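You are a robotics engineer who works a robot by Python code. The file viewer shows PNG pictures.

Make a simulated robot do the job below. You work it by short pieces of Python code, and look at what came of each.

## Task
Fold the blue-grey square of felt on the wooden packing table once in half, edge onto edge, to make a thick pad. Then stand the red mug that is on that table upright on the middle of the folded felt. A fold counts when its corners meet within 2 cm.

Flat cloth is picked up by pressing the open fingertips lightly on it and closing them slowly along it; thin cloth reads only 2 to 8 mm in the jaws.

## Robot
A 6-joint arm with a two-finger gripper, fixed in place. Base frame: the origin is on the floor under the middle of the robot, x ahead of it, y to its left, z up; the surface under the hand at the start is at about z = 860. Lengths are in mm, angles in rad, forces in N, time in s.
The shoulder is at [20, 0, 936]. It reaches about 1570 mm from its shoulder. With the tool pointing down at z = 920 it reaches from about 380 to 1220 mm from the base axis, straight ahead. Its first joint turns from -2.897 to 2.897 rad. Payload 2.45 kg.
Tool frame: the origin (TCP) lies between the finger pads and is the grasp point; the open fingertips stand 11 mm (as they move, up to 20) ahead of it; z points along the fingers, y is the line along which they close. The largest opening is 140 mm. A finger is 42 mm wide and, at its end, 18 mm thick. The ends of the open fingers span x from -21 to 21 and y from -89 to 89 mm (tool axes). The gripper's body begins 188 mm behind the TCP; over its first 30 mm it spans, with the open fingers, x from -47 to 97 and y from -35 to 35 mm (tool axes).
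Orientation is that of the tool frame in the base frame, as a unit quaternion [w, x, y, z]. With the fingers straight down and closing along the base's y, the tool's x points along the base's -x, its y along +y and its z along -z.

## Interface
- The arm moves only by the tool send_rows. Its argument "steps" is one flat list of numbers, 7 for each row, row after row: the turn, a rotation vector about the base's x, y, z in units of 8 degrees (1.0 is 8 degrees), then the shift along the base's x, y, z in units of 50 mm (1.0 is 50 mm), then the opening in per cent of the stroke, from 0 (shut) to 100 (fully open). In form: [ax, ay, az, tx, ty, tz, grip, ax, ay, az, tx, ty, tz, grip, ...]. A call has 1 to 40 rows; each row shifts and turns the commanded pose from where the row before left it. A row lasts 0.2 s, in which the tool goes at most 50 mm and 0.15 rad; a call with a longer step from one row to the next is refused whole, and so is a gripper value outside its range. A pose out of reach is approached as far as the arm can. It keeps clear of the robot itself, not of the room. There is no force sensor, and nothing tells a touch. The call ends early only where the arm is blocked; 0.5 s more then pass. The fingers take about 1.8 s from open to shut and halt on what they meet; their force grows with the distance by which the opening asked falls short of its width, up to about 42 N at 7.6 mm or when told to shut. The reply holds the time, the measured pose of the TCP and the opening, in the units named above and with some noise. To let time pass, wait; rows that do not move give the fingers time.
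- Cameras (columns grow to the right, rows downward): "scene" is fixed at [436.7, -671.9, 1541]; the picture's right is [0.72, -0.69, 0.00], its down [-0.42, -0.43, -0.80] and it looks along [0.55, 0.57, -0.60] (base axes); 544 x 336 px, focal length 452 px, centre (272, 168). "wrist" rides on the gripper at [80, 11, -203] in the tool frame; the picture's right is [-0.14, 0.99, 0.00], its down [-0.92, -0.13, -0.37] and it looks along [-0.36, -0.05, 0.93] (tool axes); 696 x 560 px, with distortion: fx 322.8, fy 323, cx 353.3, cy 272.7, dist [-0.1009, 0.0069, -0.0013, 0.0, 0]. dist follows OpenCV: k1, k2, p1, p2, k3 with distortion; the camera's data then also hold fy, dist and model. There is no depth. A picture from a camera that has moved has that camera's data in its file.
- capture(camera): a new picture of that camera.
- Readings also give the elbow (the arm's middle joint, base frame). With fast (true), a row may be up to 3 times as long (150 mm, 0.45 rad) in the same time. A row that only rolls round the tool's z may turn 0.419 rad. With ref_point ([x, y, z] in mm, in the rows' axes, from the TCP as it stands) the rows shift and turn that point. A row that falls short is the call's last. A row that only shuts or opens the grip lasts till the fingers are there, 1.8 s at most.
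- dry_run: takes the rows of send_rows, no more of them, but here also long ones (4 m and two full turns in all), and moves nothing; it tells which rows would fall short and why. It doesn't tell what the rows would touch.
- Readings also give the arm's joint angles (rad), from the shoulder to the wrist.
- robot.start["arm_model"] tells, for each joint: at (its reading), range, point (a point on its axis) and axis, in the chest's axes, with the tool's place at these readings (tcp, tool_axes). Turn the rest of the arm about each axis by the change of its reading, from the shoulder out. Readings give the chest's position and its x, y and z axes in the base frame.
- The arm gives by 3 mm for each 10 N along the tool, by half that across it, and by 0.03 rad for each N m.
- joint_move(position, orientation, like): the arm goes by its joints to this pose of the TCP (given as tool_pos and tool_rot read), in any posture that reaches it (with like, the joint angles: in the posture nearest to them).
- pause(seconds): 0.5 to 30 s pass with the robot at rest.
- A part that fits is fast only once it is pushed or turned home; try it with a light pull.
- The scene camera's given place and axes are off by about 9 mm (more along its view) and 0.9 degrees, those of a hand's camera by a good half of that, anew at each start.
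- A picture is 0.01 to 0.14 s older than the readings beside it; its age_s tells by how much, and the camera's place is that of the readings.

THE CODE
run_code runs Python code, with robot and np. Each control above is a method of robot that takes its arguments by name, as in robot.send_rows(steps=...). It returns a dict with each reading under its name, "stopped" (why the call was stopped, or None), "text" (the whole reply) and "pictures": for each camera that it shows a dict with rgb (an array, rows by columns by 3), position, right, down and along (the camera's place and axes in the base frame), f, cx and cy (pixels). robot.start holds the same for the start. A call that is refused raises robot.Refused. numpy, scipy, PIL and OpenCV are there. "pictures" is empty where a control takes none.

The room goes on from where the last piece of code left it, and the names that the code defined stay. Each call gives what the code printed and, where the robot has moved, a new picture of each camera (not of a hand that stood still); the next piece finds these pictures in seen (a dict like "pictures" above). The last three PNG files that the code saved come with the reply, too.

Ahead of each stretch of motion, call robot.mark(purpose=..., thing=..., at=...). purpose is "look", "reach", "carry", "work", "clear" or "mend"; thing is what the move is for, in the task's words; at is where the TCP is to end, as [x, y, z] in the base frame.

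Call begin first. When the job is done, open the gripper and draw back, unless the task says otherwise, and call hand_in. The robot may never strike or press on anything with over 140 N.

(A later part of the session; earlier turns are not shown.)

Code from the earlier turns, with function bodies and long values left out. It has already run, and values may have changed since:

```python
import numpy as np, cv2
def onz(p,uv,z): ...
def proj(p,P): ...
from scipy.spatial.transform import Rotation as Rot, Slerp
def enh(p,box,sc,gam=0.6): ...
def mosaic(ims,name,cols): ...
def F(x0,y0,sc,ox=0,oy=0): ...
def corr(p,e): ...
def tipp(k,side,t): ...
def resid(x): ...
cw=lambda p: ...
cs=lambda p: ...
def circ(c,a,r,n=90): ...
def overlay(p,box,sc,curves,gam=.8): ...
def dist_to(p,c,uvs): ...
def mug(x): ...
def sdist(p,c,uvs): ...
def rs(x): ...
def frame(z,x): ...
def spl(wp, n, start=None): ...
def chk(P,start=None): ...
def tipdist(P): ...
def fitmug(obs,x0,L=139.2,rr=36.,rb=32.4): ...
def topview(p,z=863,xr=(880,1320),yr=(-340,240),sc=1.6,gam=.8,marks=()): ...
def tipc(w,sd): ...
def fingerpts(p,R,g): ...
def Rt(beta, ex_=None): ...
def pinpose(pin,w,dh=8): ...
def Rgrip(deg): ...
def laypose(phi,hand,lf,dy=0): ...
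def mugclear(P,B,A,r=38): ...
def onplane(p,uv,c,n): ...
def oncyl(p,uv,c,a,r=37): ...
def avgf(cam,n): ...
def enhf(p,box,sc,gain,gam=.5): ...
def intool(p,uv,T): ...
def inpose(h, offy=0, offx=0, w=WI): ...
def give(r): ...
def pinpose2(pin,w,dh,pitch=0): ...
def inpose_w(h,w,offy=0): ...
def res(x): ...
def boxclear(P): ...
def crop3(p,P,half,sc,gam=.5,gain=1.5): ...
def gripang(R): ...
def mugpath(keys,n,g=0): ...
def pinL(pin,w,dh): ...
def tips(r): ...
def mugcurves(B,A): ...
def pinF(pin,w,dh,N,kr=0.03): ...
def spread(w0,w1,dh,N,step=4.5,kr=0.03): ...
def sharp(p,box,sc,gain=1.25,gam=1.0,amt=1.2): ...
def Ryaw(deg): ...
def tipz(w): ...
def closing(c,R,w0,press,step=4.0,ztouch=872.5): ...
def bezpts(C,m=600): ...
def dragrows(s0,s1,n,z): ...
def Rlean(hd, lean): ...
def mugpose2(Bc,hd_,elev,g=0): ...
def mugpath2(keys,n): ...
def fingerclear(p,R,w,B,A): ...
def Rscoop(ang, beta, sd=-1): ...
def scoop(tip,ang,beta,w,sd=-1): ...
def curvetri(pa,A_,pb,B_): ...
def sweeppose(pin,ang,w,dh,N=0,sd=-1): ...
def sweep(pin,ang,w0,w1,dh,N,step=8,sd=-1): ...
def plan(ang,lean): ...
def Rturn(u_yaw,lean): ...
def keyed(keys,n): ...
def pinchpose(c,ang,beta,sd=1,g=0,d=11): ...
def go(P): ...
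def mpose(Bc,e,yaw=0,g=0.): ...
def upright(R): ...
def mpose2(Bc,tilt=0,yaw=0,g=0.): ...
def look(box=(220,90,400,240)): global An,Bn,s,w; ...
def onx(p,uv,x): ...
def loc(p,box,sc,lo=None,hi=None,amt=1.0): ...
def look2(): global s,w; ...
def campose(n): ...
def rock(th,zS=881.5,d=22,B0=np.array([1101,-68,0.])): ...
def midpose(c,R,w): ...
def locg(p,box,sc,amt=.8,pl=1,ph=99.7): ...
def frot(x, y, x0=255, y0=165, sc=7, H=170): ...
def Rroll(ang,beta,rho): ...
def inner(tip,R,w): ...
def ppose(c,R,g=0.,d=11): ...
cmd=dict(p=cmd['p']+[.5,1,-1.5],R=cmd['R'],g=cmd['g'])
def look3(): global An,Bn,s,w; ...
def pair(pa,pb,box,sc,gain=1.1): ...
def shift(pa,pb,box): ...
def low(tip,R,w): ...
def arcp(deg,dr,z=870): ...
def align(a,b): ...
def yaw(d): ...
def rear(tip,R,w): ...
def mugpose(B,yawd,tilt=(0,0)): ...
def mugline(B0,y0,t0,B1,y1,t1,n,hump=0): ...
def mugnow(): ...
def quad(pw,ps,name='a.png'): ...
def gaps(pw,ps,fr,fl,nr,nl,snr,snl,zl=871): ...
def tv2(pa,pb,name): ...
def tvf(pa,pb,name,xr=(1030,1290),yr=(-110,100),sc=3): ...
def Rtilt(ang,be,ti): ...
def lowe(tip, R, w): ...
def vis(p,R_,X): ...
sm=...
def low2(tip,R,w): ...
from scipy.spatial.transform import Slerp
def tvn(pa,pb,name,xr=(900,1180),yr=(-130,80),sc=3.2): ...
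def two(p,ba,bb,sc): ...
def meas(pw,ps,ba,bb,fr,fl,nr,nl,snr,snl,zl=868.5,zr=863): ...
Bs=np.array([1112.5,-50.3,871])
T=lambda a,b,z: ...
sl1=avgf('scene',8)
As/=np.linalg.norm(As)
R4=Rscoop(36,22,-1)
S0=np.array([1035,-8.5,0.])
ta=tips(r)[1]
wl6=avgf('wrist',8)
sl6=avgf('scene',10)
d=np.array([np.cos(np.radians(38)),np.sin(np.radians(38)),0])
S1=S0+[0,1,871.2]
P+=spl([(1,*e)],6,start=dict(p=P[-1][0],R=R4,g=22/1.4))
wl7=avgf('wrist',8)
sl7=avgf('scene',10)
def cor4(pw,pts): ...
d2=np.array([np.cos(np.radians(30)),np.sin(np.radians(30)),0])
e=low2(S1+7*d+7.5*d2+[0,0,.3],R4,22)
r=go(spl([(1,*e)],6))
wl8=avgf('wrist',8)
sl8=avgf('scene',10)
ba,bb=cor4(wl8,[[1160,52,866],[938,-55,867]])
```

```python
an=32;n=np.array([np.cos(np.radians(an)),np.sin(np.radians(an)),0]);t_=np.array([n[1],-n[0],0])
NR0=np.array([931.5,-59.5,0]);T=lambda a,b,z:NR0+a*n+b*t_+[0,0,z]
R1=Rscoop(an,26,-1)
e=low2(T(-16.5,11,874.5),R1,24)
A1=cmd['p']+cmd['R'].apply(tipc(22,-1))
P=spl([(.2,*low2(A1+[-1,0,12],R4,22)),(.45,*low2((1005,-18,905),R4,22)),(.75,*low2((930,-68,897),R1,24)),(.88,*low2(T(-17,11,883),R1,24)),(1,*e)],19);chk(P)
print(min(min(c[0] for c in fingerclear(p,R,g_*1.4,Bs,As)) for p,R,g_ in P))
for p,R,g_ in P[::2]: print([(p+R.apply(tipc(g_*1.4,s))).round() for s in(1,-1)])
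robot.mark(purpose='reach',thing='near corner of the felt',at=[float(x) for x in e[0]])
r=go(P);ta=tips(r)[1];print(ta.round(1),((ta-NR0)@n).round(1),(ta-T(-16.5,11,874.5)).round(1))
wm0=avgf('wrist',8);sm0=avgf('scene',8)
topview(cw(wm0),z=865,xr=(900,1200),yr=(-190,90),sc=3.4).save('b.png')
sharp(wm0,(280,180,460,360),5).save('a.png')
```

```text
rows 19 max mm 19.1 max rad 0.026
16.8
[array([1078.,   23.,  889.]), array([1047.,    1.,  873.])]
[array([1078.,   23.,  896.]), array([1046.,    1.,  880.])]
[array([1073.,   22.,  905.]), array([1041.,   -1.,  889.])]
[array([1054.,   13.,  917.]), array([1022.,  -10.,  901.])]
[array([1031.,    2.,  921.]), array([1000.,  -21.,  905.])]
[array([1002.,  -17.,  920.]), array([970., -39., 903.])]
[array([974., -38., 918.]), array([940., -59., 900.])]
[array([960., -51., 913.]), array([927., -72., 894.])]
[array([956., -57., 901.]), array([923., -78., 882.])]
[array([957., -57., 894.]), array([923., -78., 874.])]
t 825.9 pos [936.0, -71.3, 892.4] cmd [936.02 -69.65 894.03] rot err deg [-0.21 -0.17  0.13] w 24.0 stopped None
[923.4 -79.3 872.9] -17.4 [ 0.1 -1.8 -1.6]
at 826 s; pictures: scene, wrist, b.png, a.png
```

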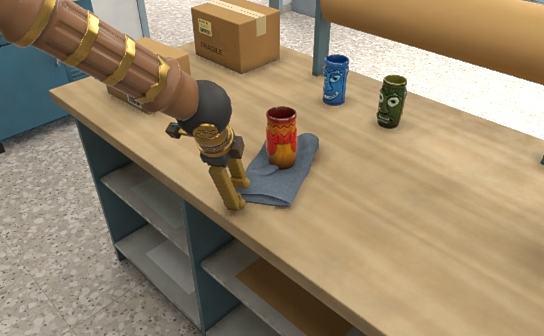

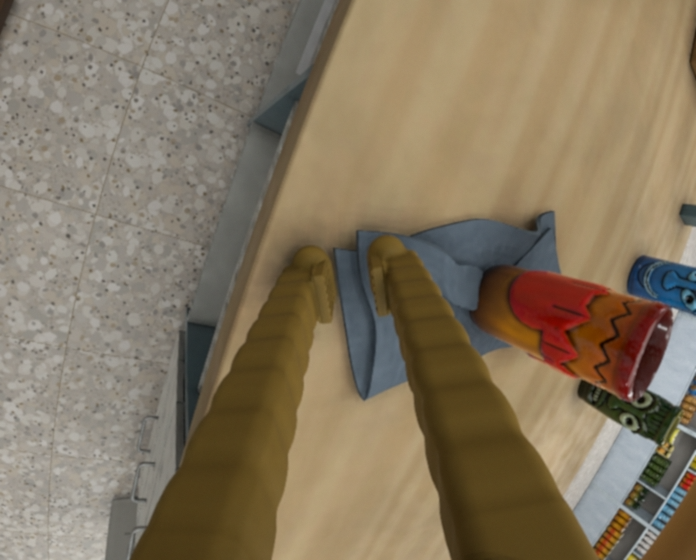

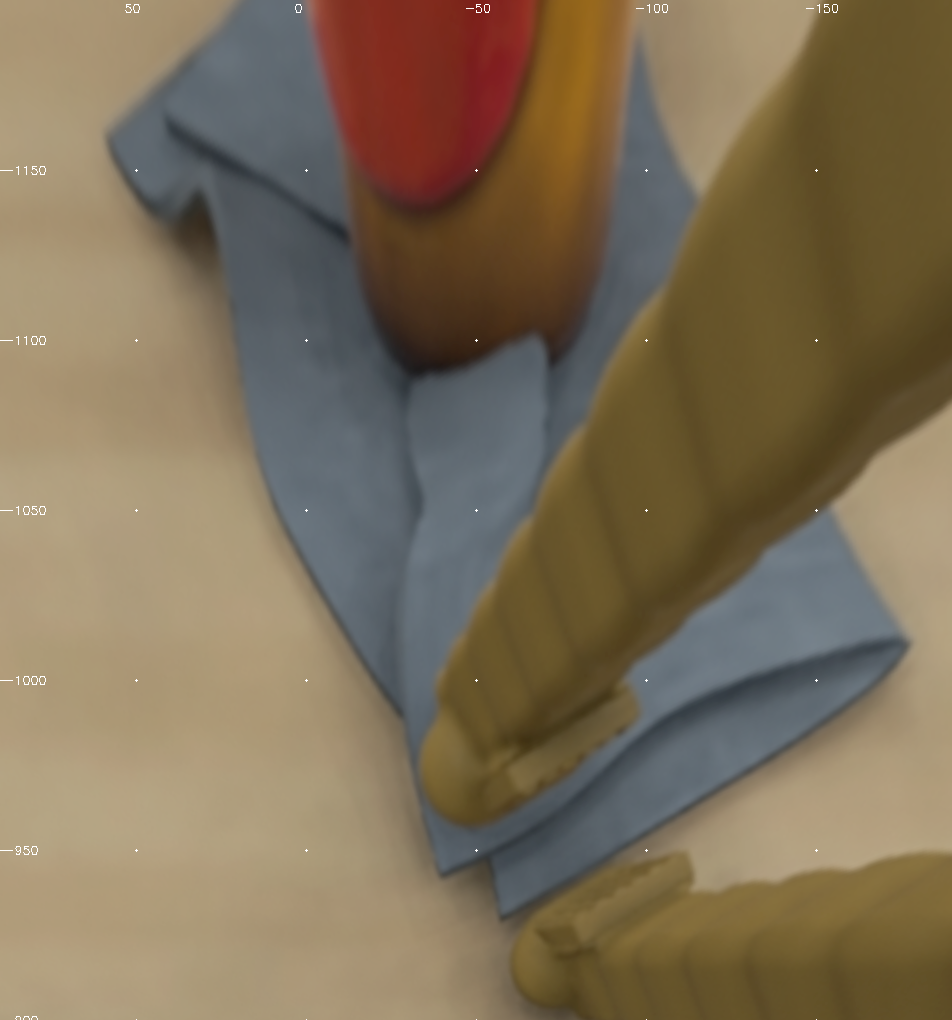

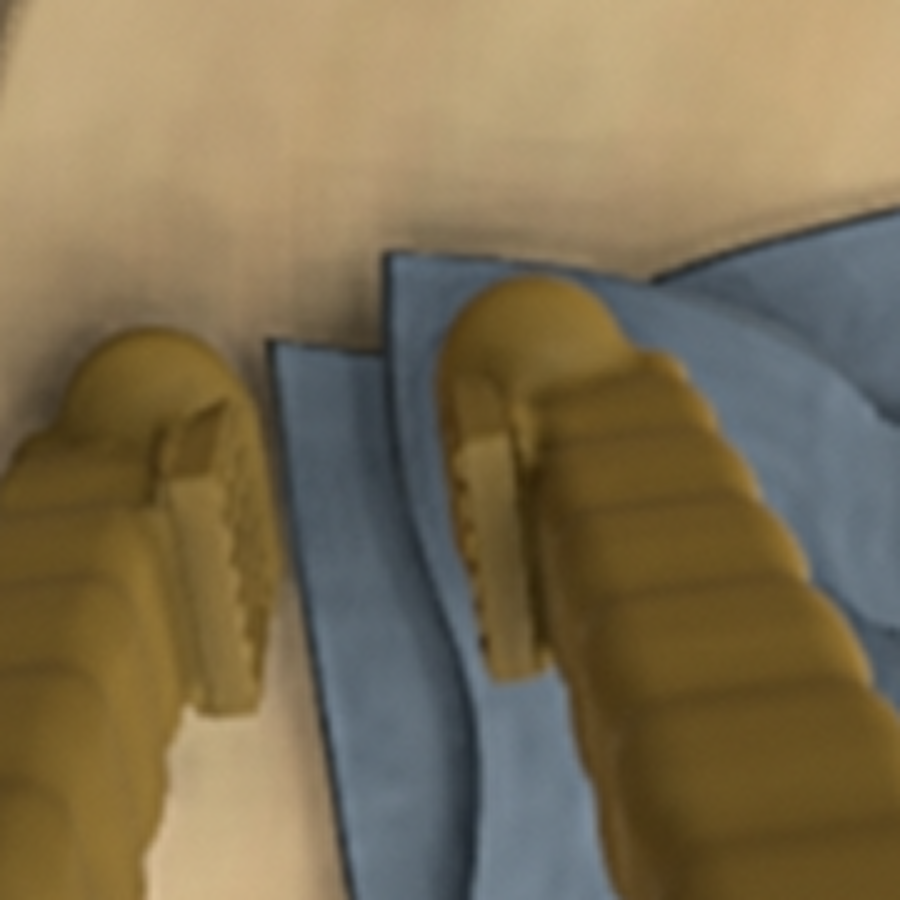

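```python
zc=872.2
e=low2(T(6,7,zc),R1,24)
robot.mark(purpose='work',thing='near corner of the felt',at=[float(x) for x in e[0]])
r=go(spl([(.25,*low2(T(-13,11,zc),R1,24)),(1,*e)],13));ta=tips(r)[1];print(ta.round(1),((ta-NR0)@n).round(1))
wm1=avgf('wrist',8)
tvn(wm0,wm1,'a.png')
sharp(wm1,(280,180,460,360),5).save('b.png')
```

```text
t 828.9 pos [953.5, -54.8, 890.5] cmd [952.98 -54.33 891.73] rot err deg [-0.27 -0.27  0.1 ] w 24.0 stopped None
[940.9 -62.8 870.9] 6.2
at 829 s; pictures: scene, wrist, a.png, b.png
```

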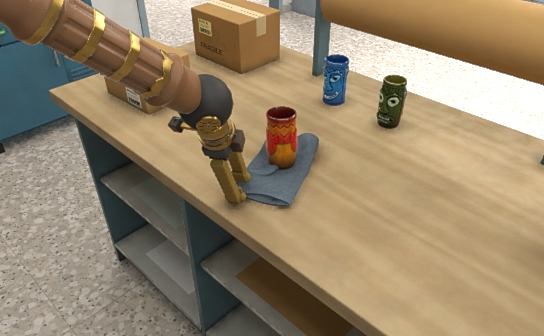

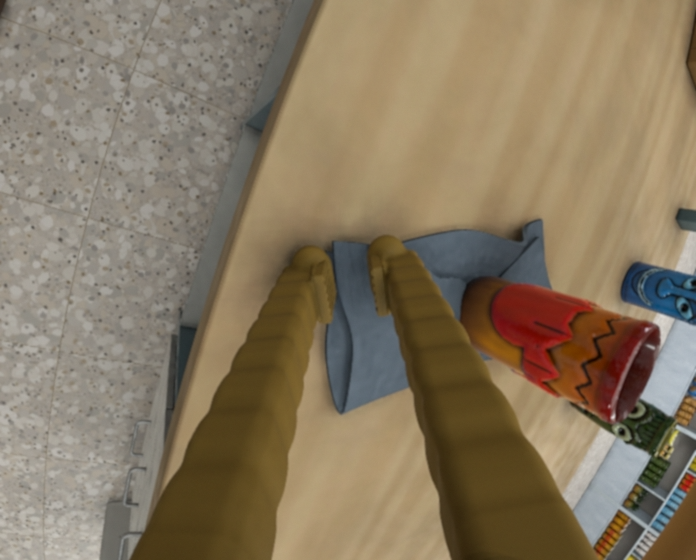

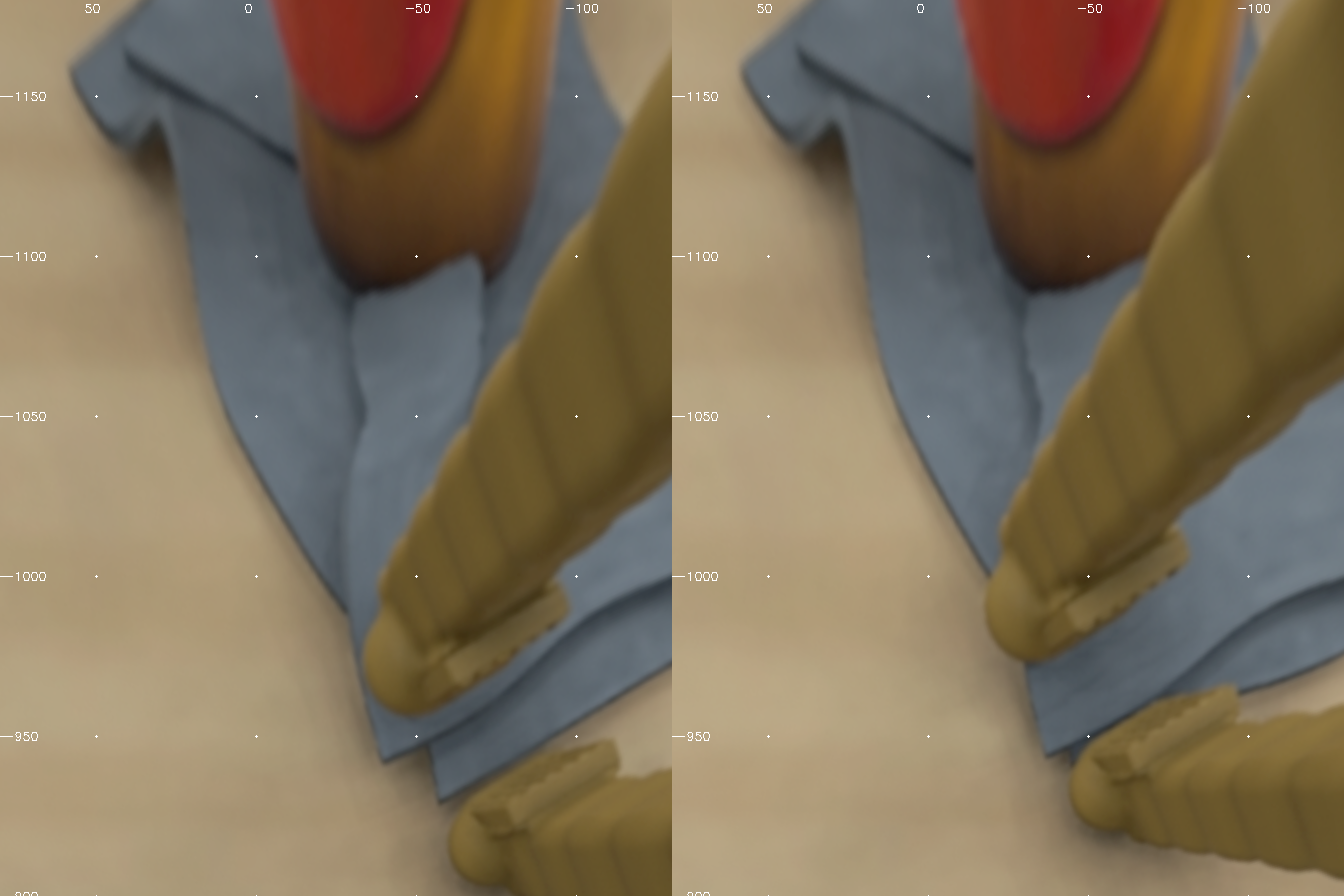

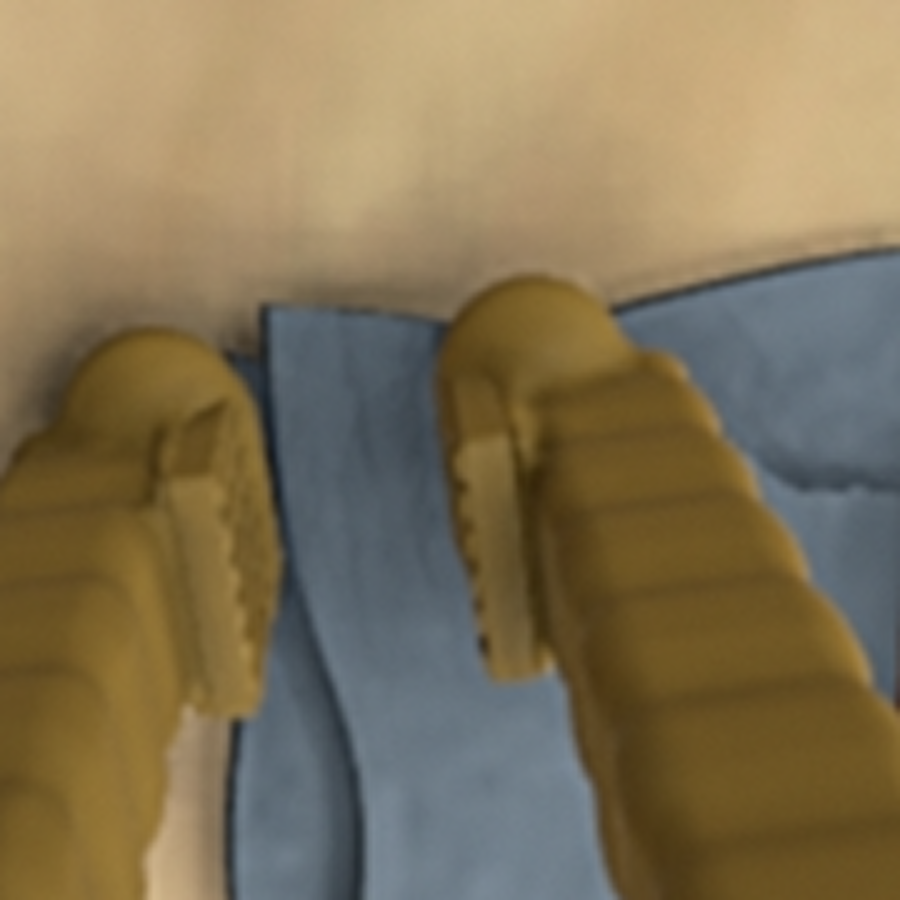

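```python
P=[];N=12
for i in range(1,N+1):
    s=i/N
    be=26-13*sm((s-.3)/.7);wn=24-20*sm((s-.2)/.65);wc=24-20*sm((s-.1)/.65);u=sm(s/.4)
    p,R_,g_=low2(T(6+5*u,7-.5*u,zc-.6*u-1.0*sm((s-.75)/.25)),Rscoop(an,be,-1),wn);P.append((p,R_,wc/1.4))
chk(P)
robot.mark(purpose='work',thing='near corner of the felt',at=[float(x) for x in P[-1][0]])
r=go(P);print([t.round(1) for t in tips(r)],[((t-NR0)@n).round(1) for t in tips(r)])
wm2=avgf('wrist',6)
tvn(wm1,wm2,'a.png')
sharp(wm2,(280,180,460,360),5).save('b.png')
```

```text
rows 12 max mm 1.6 max rad 0.04
t 831.8 pos [952.4, -54.9, 884.4] cmd [952.14 -54.27 883.76] rot err deg [-0.29 -0.27  0.18] w 4.2 stopped None
[array([964.5, -47.4, 876.7]), array([944.5, -60. , 871.2])] [np.float64(34.4), np.float64(10.8)]
at 832 s; pictures: scene, wrist, a.png, b.png
```

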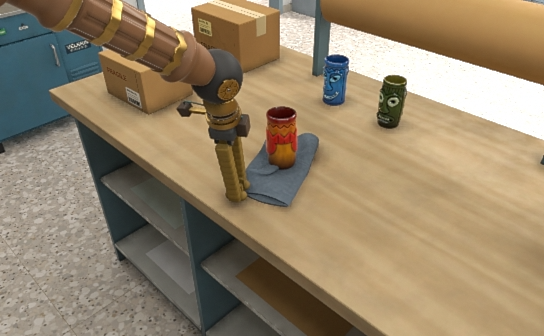

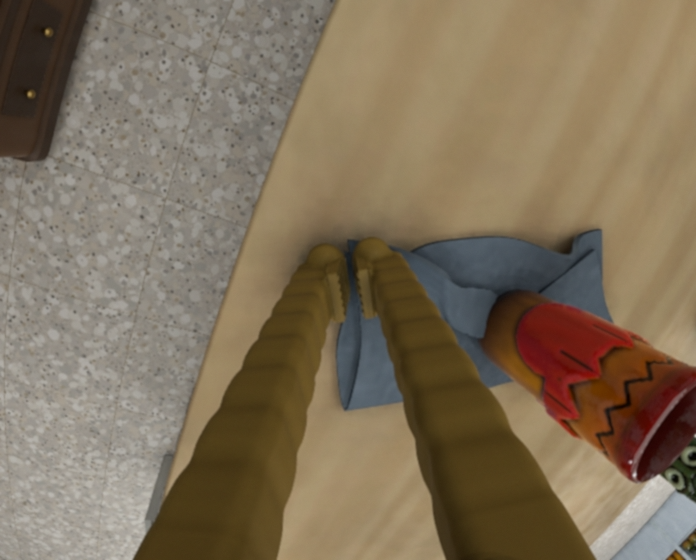

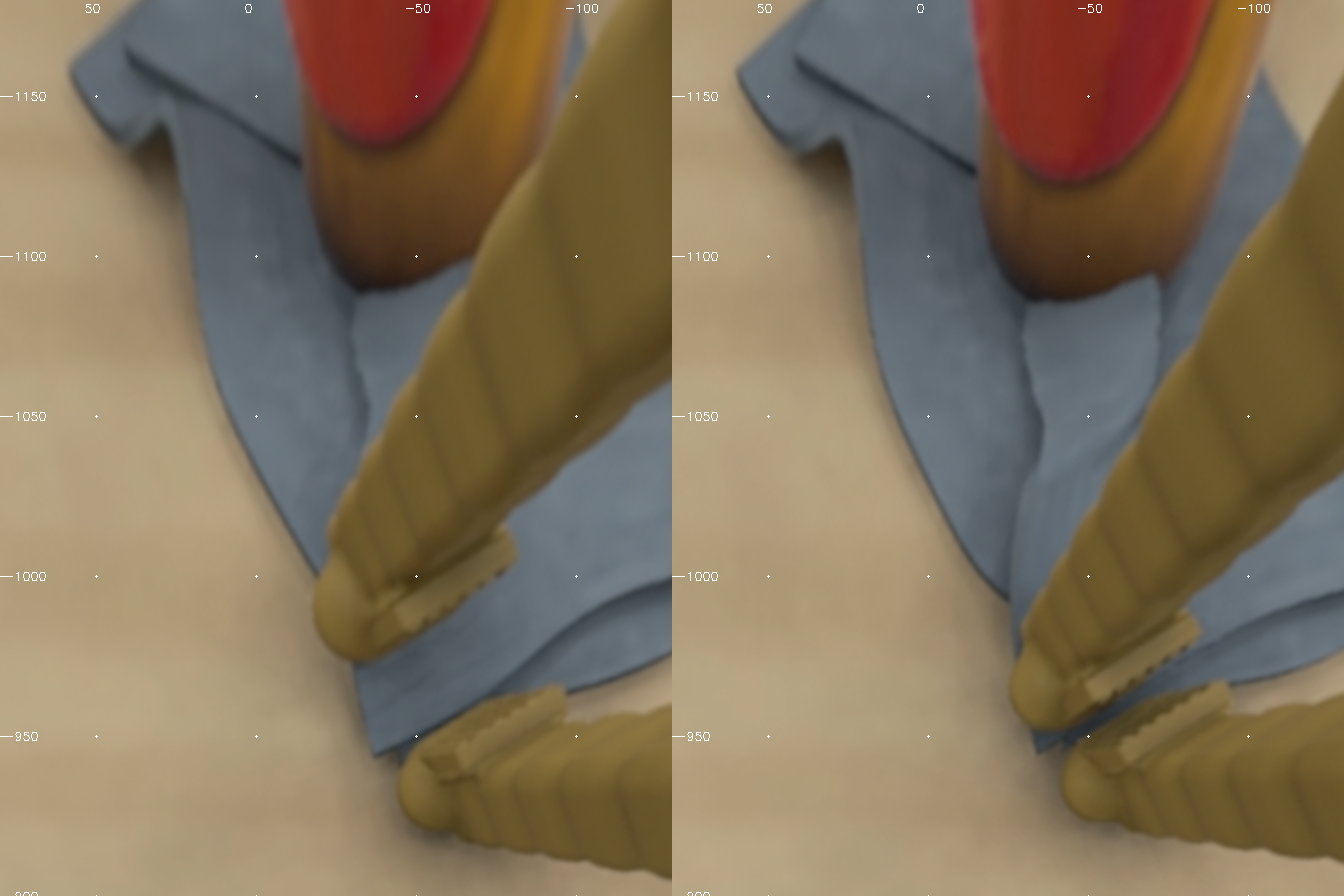

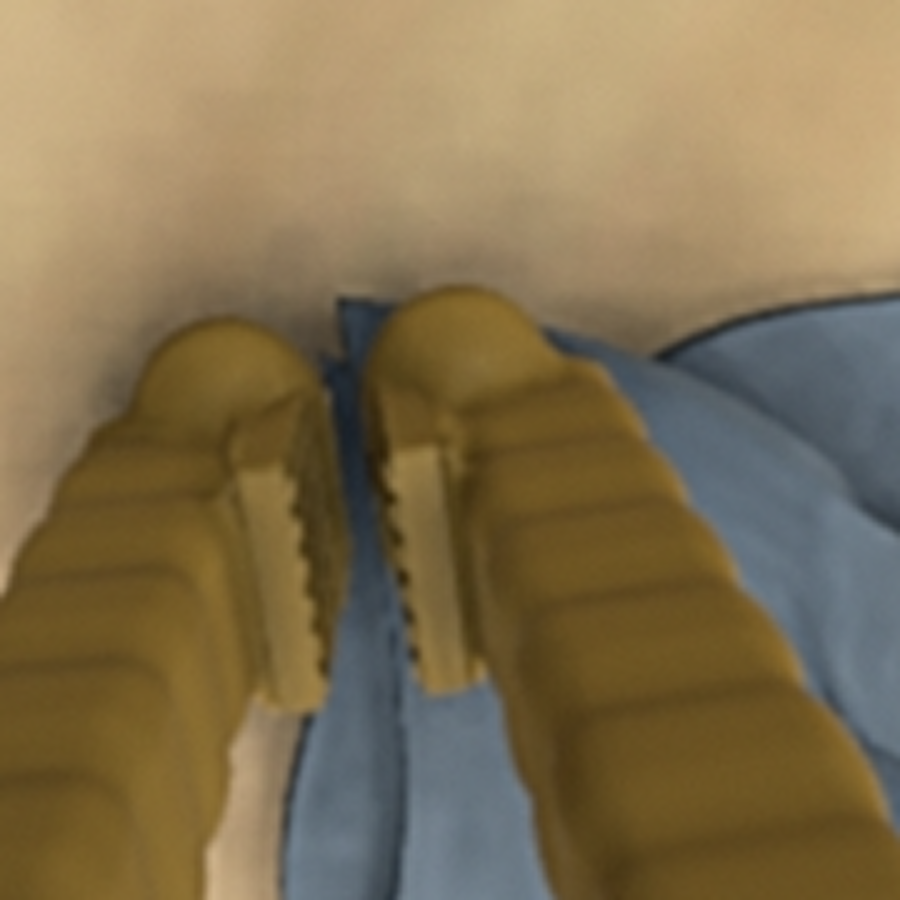

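```python
Bc=cmd['p']+cmd['R'].apply(tipc(4,1));d=np.array([-8.5,-13.5,0])
R10=Rscoop(an,10,-1)
e0=low(Bc+d+[0,0,-.1],R10,4)
robot.mark(purpose='work',thing='near corner of the felt',at=[float(x) for x in e0[0]])
P=spl([(.3,*low(Bc+d*.12+[0,0,-.3],Rscoop(an,11,-1),4)),(1,*e0)],11)
r=go(P);print([t.round(1) for t in tips(r)])
wm3=avgf('wrist',6)
e=low2(T(-20,17,896),Rscoop(an,20,-1),40)
robot.mark(purpose='clear',thing='near corner of the felt',at=[float(x) for x in e[0]])
P=spl([(.5,e0[0]+[0,0,11],R10,5/1.4),(1,*e)],16);chk(P)
r=go(P);robot.pause(seconds=1.5)
wm4=avgf('wrist',8);sm4=avgf('scene',8)
tvn(wm3,wm4,'a.png')
sharp(wm4,(280,180,460,360),5).save('b.png')
print(shift(sl1,sm4,(275,112,298,140)))
```

```text
t 834.4 pos [944.7, -67.9, 883.4] cmd [944.   -67.54 884.39] rot err deg [-0.15 -0.43  0.21] w 4.2 stopped None
[array([956.4, -60.6, 875. ]), array([936.3, -73.3, 870.7])]
rows 16 max mm 3.6 max rad 0.032
t 838.7 pos [944.4, -72.5, 913.7] cmd [944.31 -71.54 916.44] rot err deg [-0.33 -0.09  0.18] w 40.9 stopped None
(array([-0.52, -0.11], dtype=float32), 0.9858717087584226)
at 840 s; pictures: scene, wrist, a.png, b.png
```

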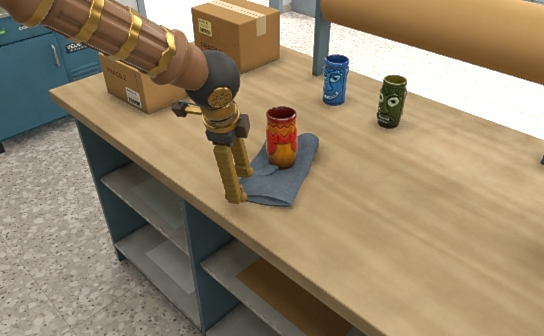

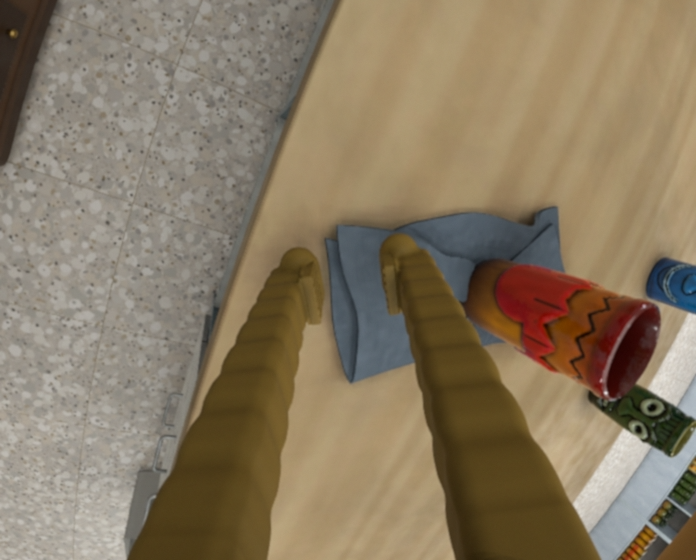

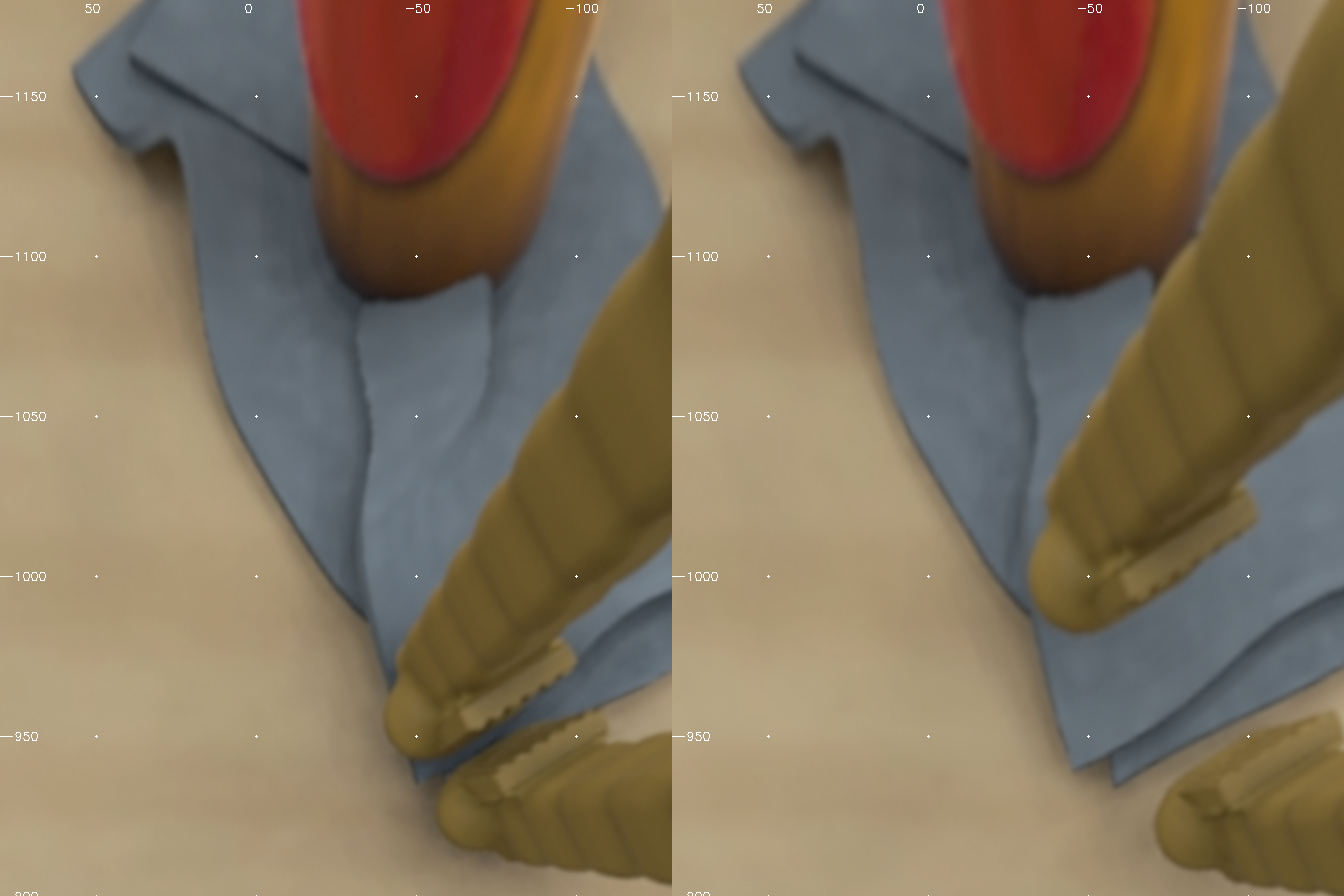

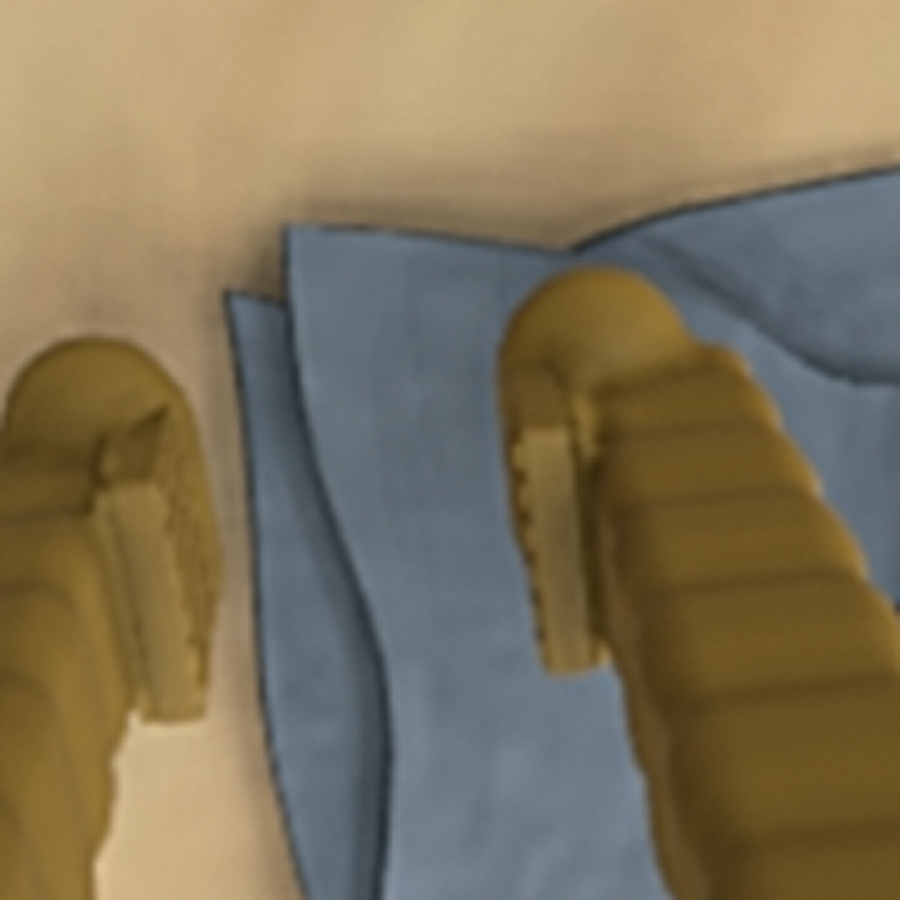

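```python
Wn=cw(wm4);g=F(280,180,5)
a=onz(Wn,g(225,291),864.5);b=onz(Wn,g(285,226),869.5);print(a.round(1),b.round(1),(b-a).round(1),np.linalg.norm(b-a).round(1))
an=-95;n=np.array([np.cos(np.radians(an)),np.sin(np.radians(an)),0]);t_=np.array([-n[1],n[0],0])
FR0=np.array([1160.5,61,0]);T=lambda a,b,z:FR0+a*n+b*t_+[0,0,z]
R1=Rroll(an,27,0);e=low(T(-16,1,875.5),R1,24)
sl=Slerp([0,1],Rot.concatenate([cmd['R'],R1]))
P=spl([(.2,np.array([955,-45,936.]),sl(.1),36/1.4),(.5,np.array([1045,58,938.]),sl(.6),28/1.4),(.72,np.array([1130,76,922.]),sl(.93),24/1.4),(.88,e[0]+[-2,3,11],R1,24/1.4),(1,*e)],24);chk(P)
print(min(min(c[0] for c in fingerclear(p,R,g_*1.4,Bs,As)) for p,R,g_ in P))
for p,R,g_ in P[::3]: print([(p+R.apply(tipc(g_*1.4,s))).round() for s in(1,-1)])
robot.mark(purpose='reach',thing='far corner of the felt',at=[float(x) for x in e[0]])
r=go(P);ta=tips(r)[0];print(ta.round(1),((ta-FR0)@n).round(1),(ta-T(-16,1,875.5)).round(1))
wn0=avgf('wrist',8);sn0=avgf('scene',10)
loc(wn0,(290,200,410,320),8).save('c.png')
topview(cw(wn0),z=866,xr=(1040,1270),yr=(-70,100),sc=4.4).save('a.png')
loc(sn0,(222,150,312,212),12).save('b.png')
```

```text
[934.5 -58.2 864.5] [937.9 -45.2 869.5] [ 3.4 13.   5. ] 14.3
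rows 24 max mm 23.1 max rad 0.1
44.1
[array([972., -53., 918.]), array([924., -83., 898.])]
[array([977., -34., 932.]), array([933., -66., 916.])]
[array([993.,   3., 931.]), array([955., -34., 922.])]
[array([1030.,   56.,  926.]), array([1001.,   15.,  927.])]
[array([1070.,   82.,  922.]), array([1052.,   40.,  931.])]
[array([1117.,   91.,  909.]), array([1109.,   50.,  925.])]
[array([1149.,   87.,  896.]), array([1145.,   48.,  915.])]
[array([1162.,   79.,  882.]), array([1158.,   39.,  902.])]
t 845.4 pos [1160.2, 62.0, 896.0] cmd [1161.62   62.3   895.29] rot err deg [-0.1   0.08 -0.09] w 24.5 stopped None
[1161.5   76.7  876.1] -15.8 [-1.4 -0.1  0.6]
at 845 s; pictures: scene, wrist, c.png, a.png, b.png
```

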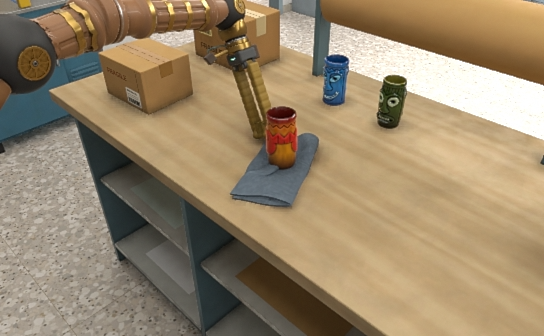

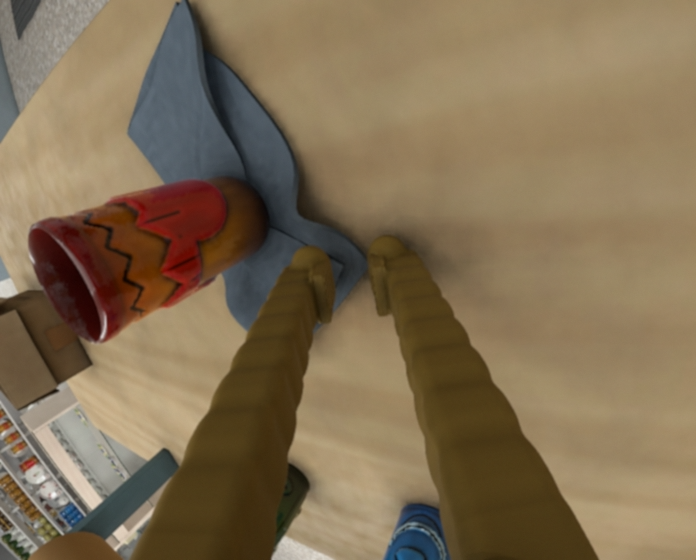

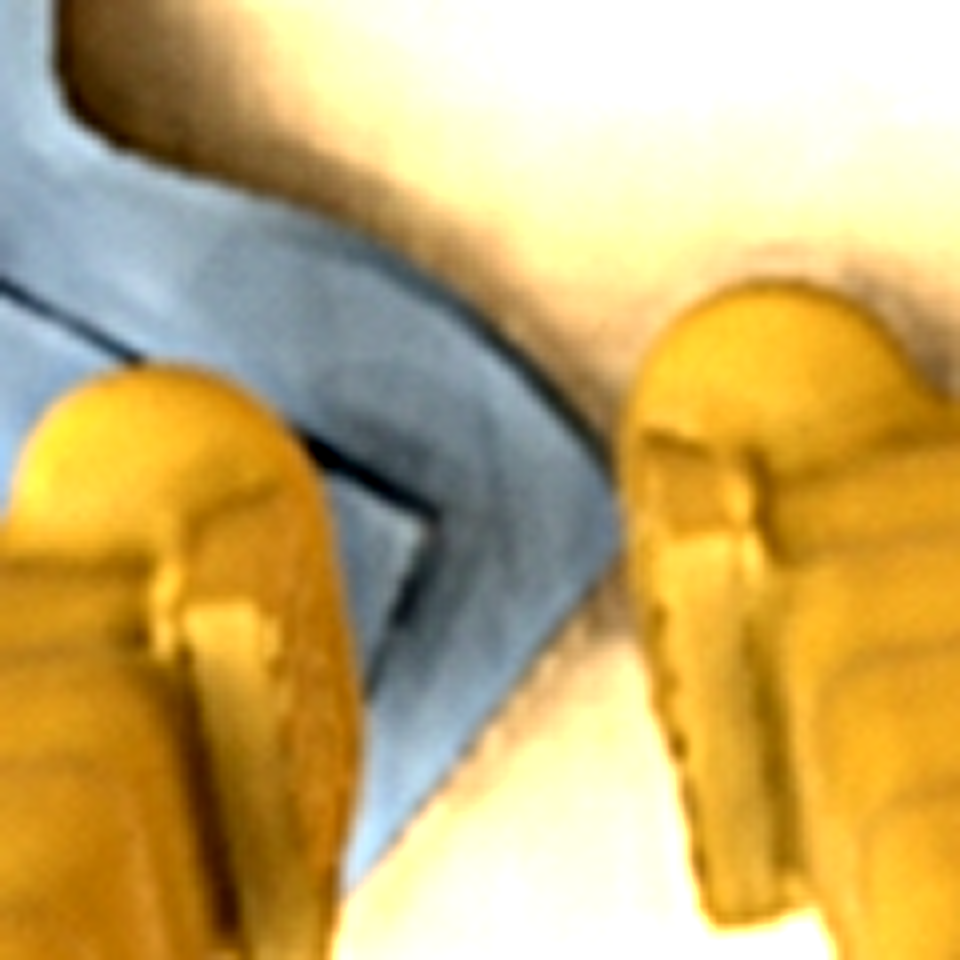

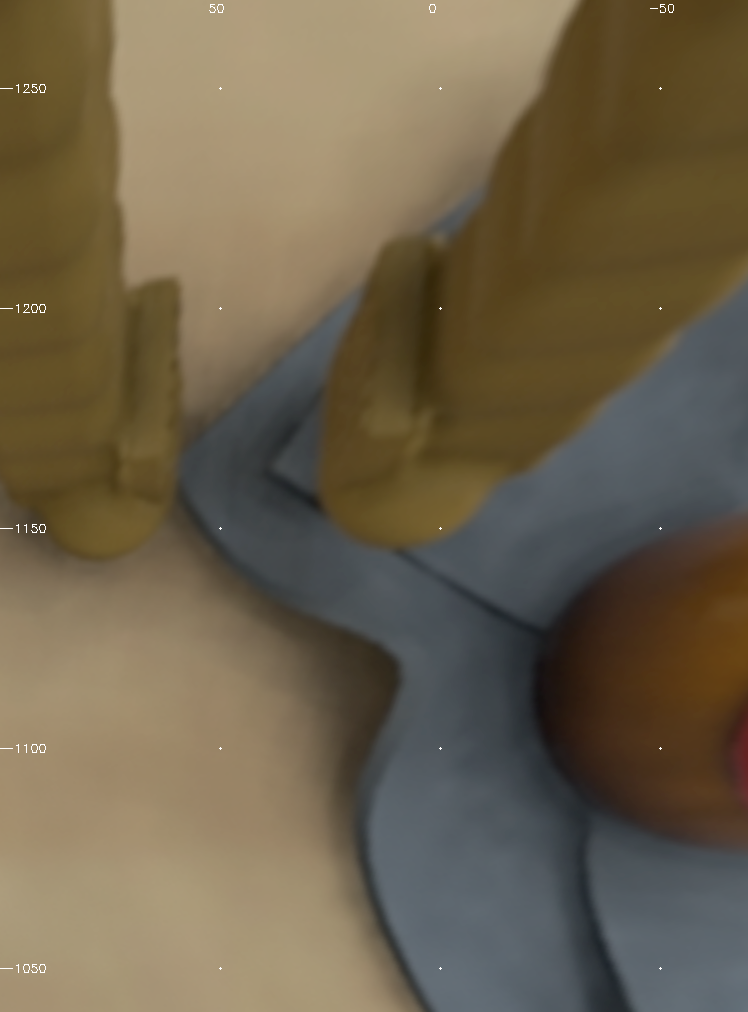

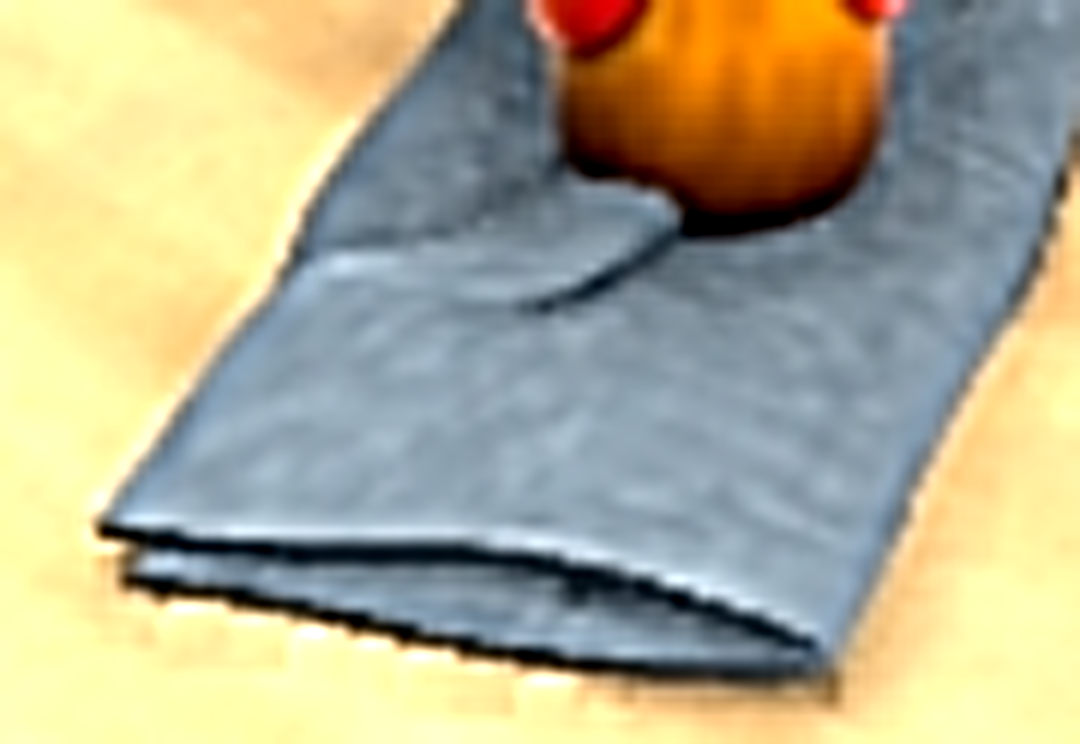

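```python
zc=871.2
e=low(T(5,1.5,zc),R1,24)
robot.mark(purpose='work',thing='far corner of the felt',at=[float(x) for x in e[0]])
r=go(spl([(.3,*low(T(-11.5,1.5,zc),R1,24)),(1,*e)],12));ta=tips(r)[0];print(ta.round(1),((ta-FR0)@n).round(1))
wn1=avgf('wrist',6)
zc+=float(np.clip(870.3-ta[2],-.8,1.2));print(zc)
P=[];N=12
for i in range(1,N+1):
    s=i/N
    be=27-14*sm((s-.25)/.75);wn=24-21*sm((s-.15)/.65);wc=24-21*sm((s-.05)/.65);u=sm(s/.4)
    p,R_,g_=low(T(5+2.5*u,1.5,zc-.8*sm((s-.75)/.25)),Rroll(an,be,0),wn);P.append((p,R_,wc/1.4))
chk(P)
r=go(P);print([t.round(1) for t in tips(r)],[ (cmd['p']+cmd['R'].apply(tipc(3,s))).round(1) for s in (1,-1)])
wn2=avgf('wrist',6)
tvf(wn1,wn2,'a.png',xr=(1060,1260),yr=(-50,90),sc=4.5)
loc(wn2,(290,200,410,320),8).save('c.png')
```

```text
t 847.9 pos [1159.9, 40.7, 890.6] cmd [1160.29   41.34  890.99] rot err deg [-0.1  -0.03 -0.06] w 24.5 stopped None
[1161.2   55.4  870.7] 5.5
870.8272333758667
rows 12 max mm 1.8 max rad 0.041
t 851.2 pos [1160.0, 42.6, 883.2] cmd [1160.57   44.64  883.05] rot err deg [-0.2   0.19  0.48] w 3.2 stopped None
[array([1160.7,   51.4,  870.1]), array([1158.9,   28.9,  875.4])] [array([1161.3,   53.4,  870. ]), array([1159.4,   31.1,  875.2])]
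at 851 s; pictures: scene, wrist, a.png, c.png
```

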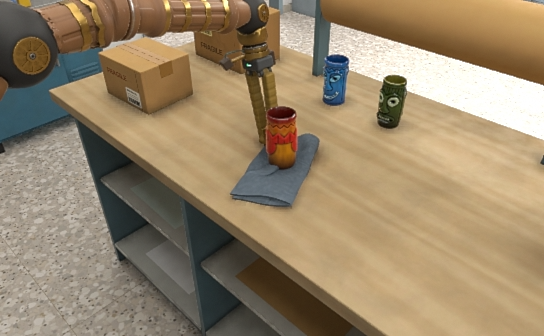

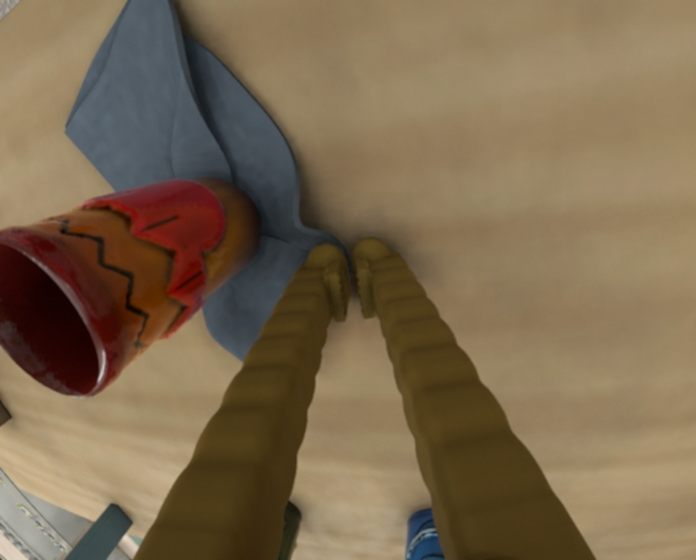

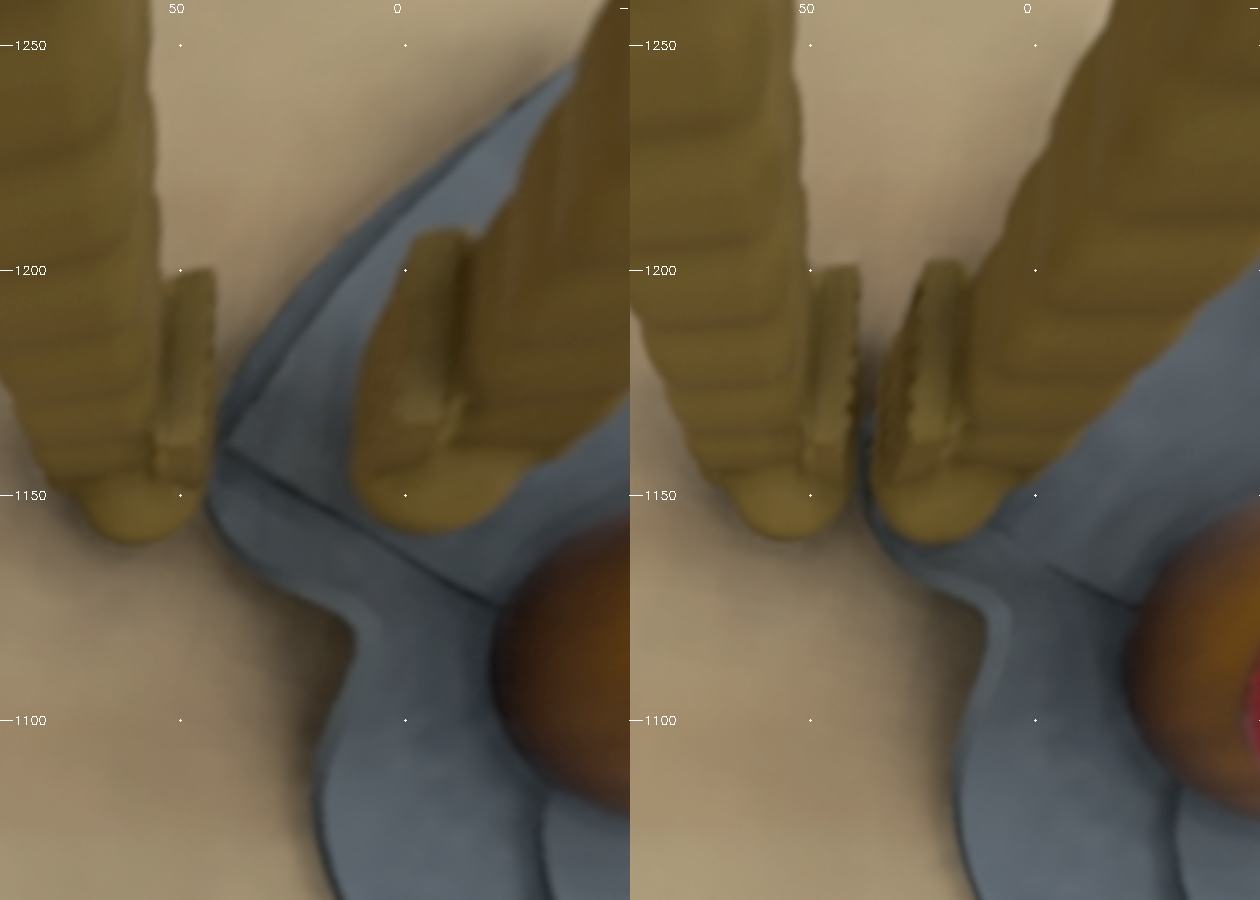

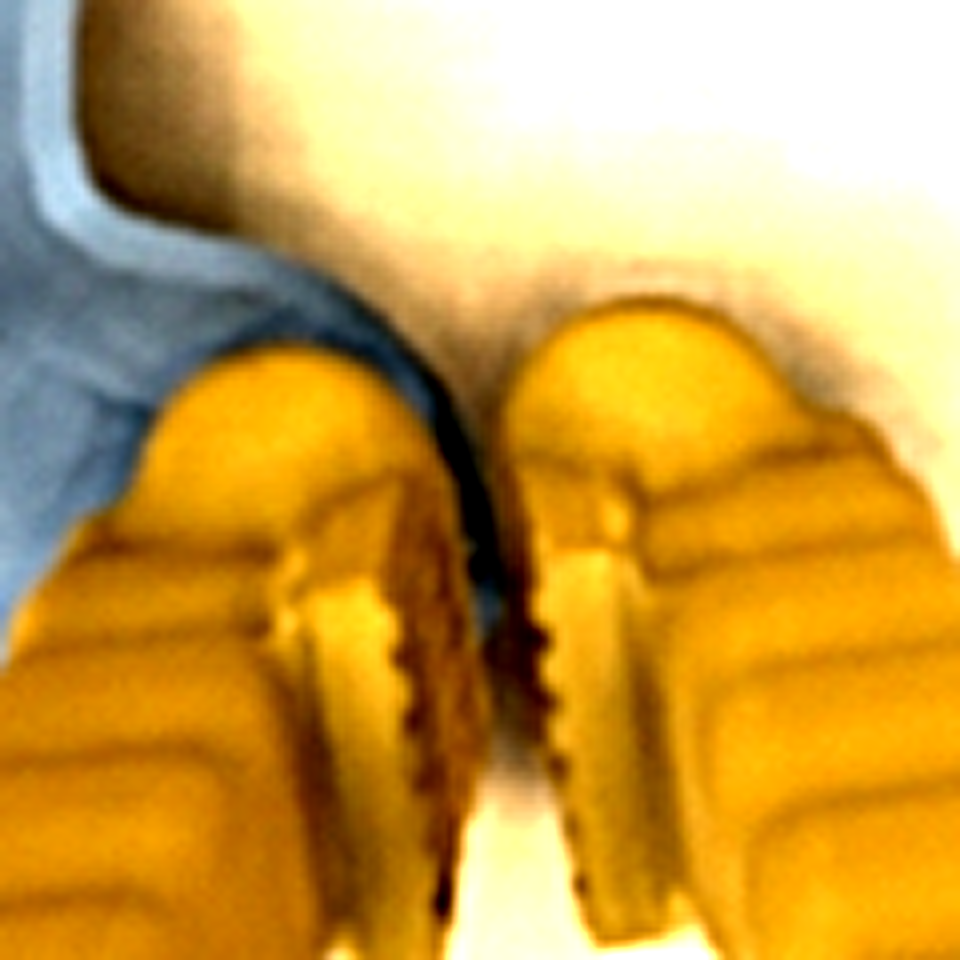

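```python
Bc=cmd['p']+cmd['R'].apply(tipc(3,-1));d=np.array([np.cos(np.radians(108)),np.sin(np.radians(108)),0])
R10=Rroll(an,9,0)
e0=low2(Bc+7*d+[0,0,-.4],R10,3)
robot.mark(purpose='work',thing='far corner of the felt',at=[float(x) for x in e0[0]])
sn2=avgf('scene',8)
P=spl([(.35,*low2(Bc+1*d+[0,0,-.4],Rroll(an,10,0),3)),(1,*e0)],8)
r=go(P);print([t.round(1) for t in tips(r)])
wn3=avgf('wrist',6);sn3=avgf('scene',8)
tvf(wn2,wn3,'a.png',xr=(1060,1260),yr=(-50,90),sc=4.5)
print(shift(sn2,sn3,(278,110,300,140)),shift(sl1,sn3,(278,110,300,140)))
```

```text
t 852.9 pos [1157.3, 48.0, 884.9] cmd [1158.36   50.71  883.58] rot err deg [-0.19 -0.13  0.3 ] w 3.2 stopped None
[array([1158.1,   57.7,  872.5]), array([1156.2,   34.9,  876.2])]
(array([-0.2 , -0.09], dtype=float32), 0.9898111781132047) (array([-0.64, -0.16], dtype=float32), 0.9855898232447144)
at 853 s; pictures: scene, wrist, a.png
```

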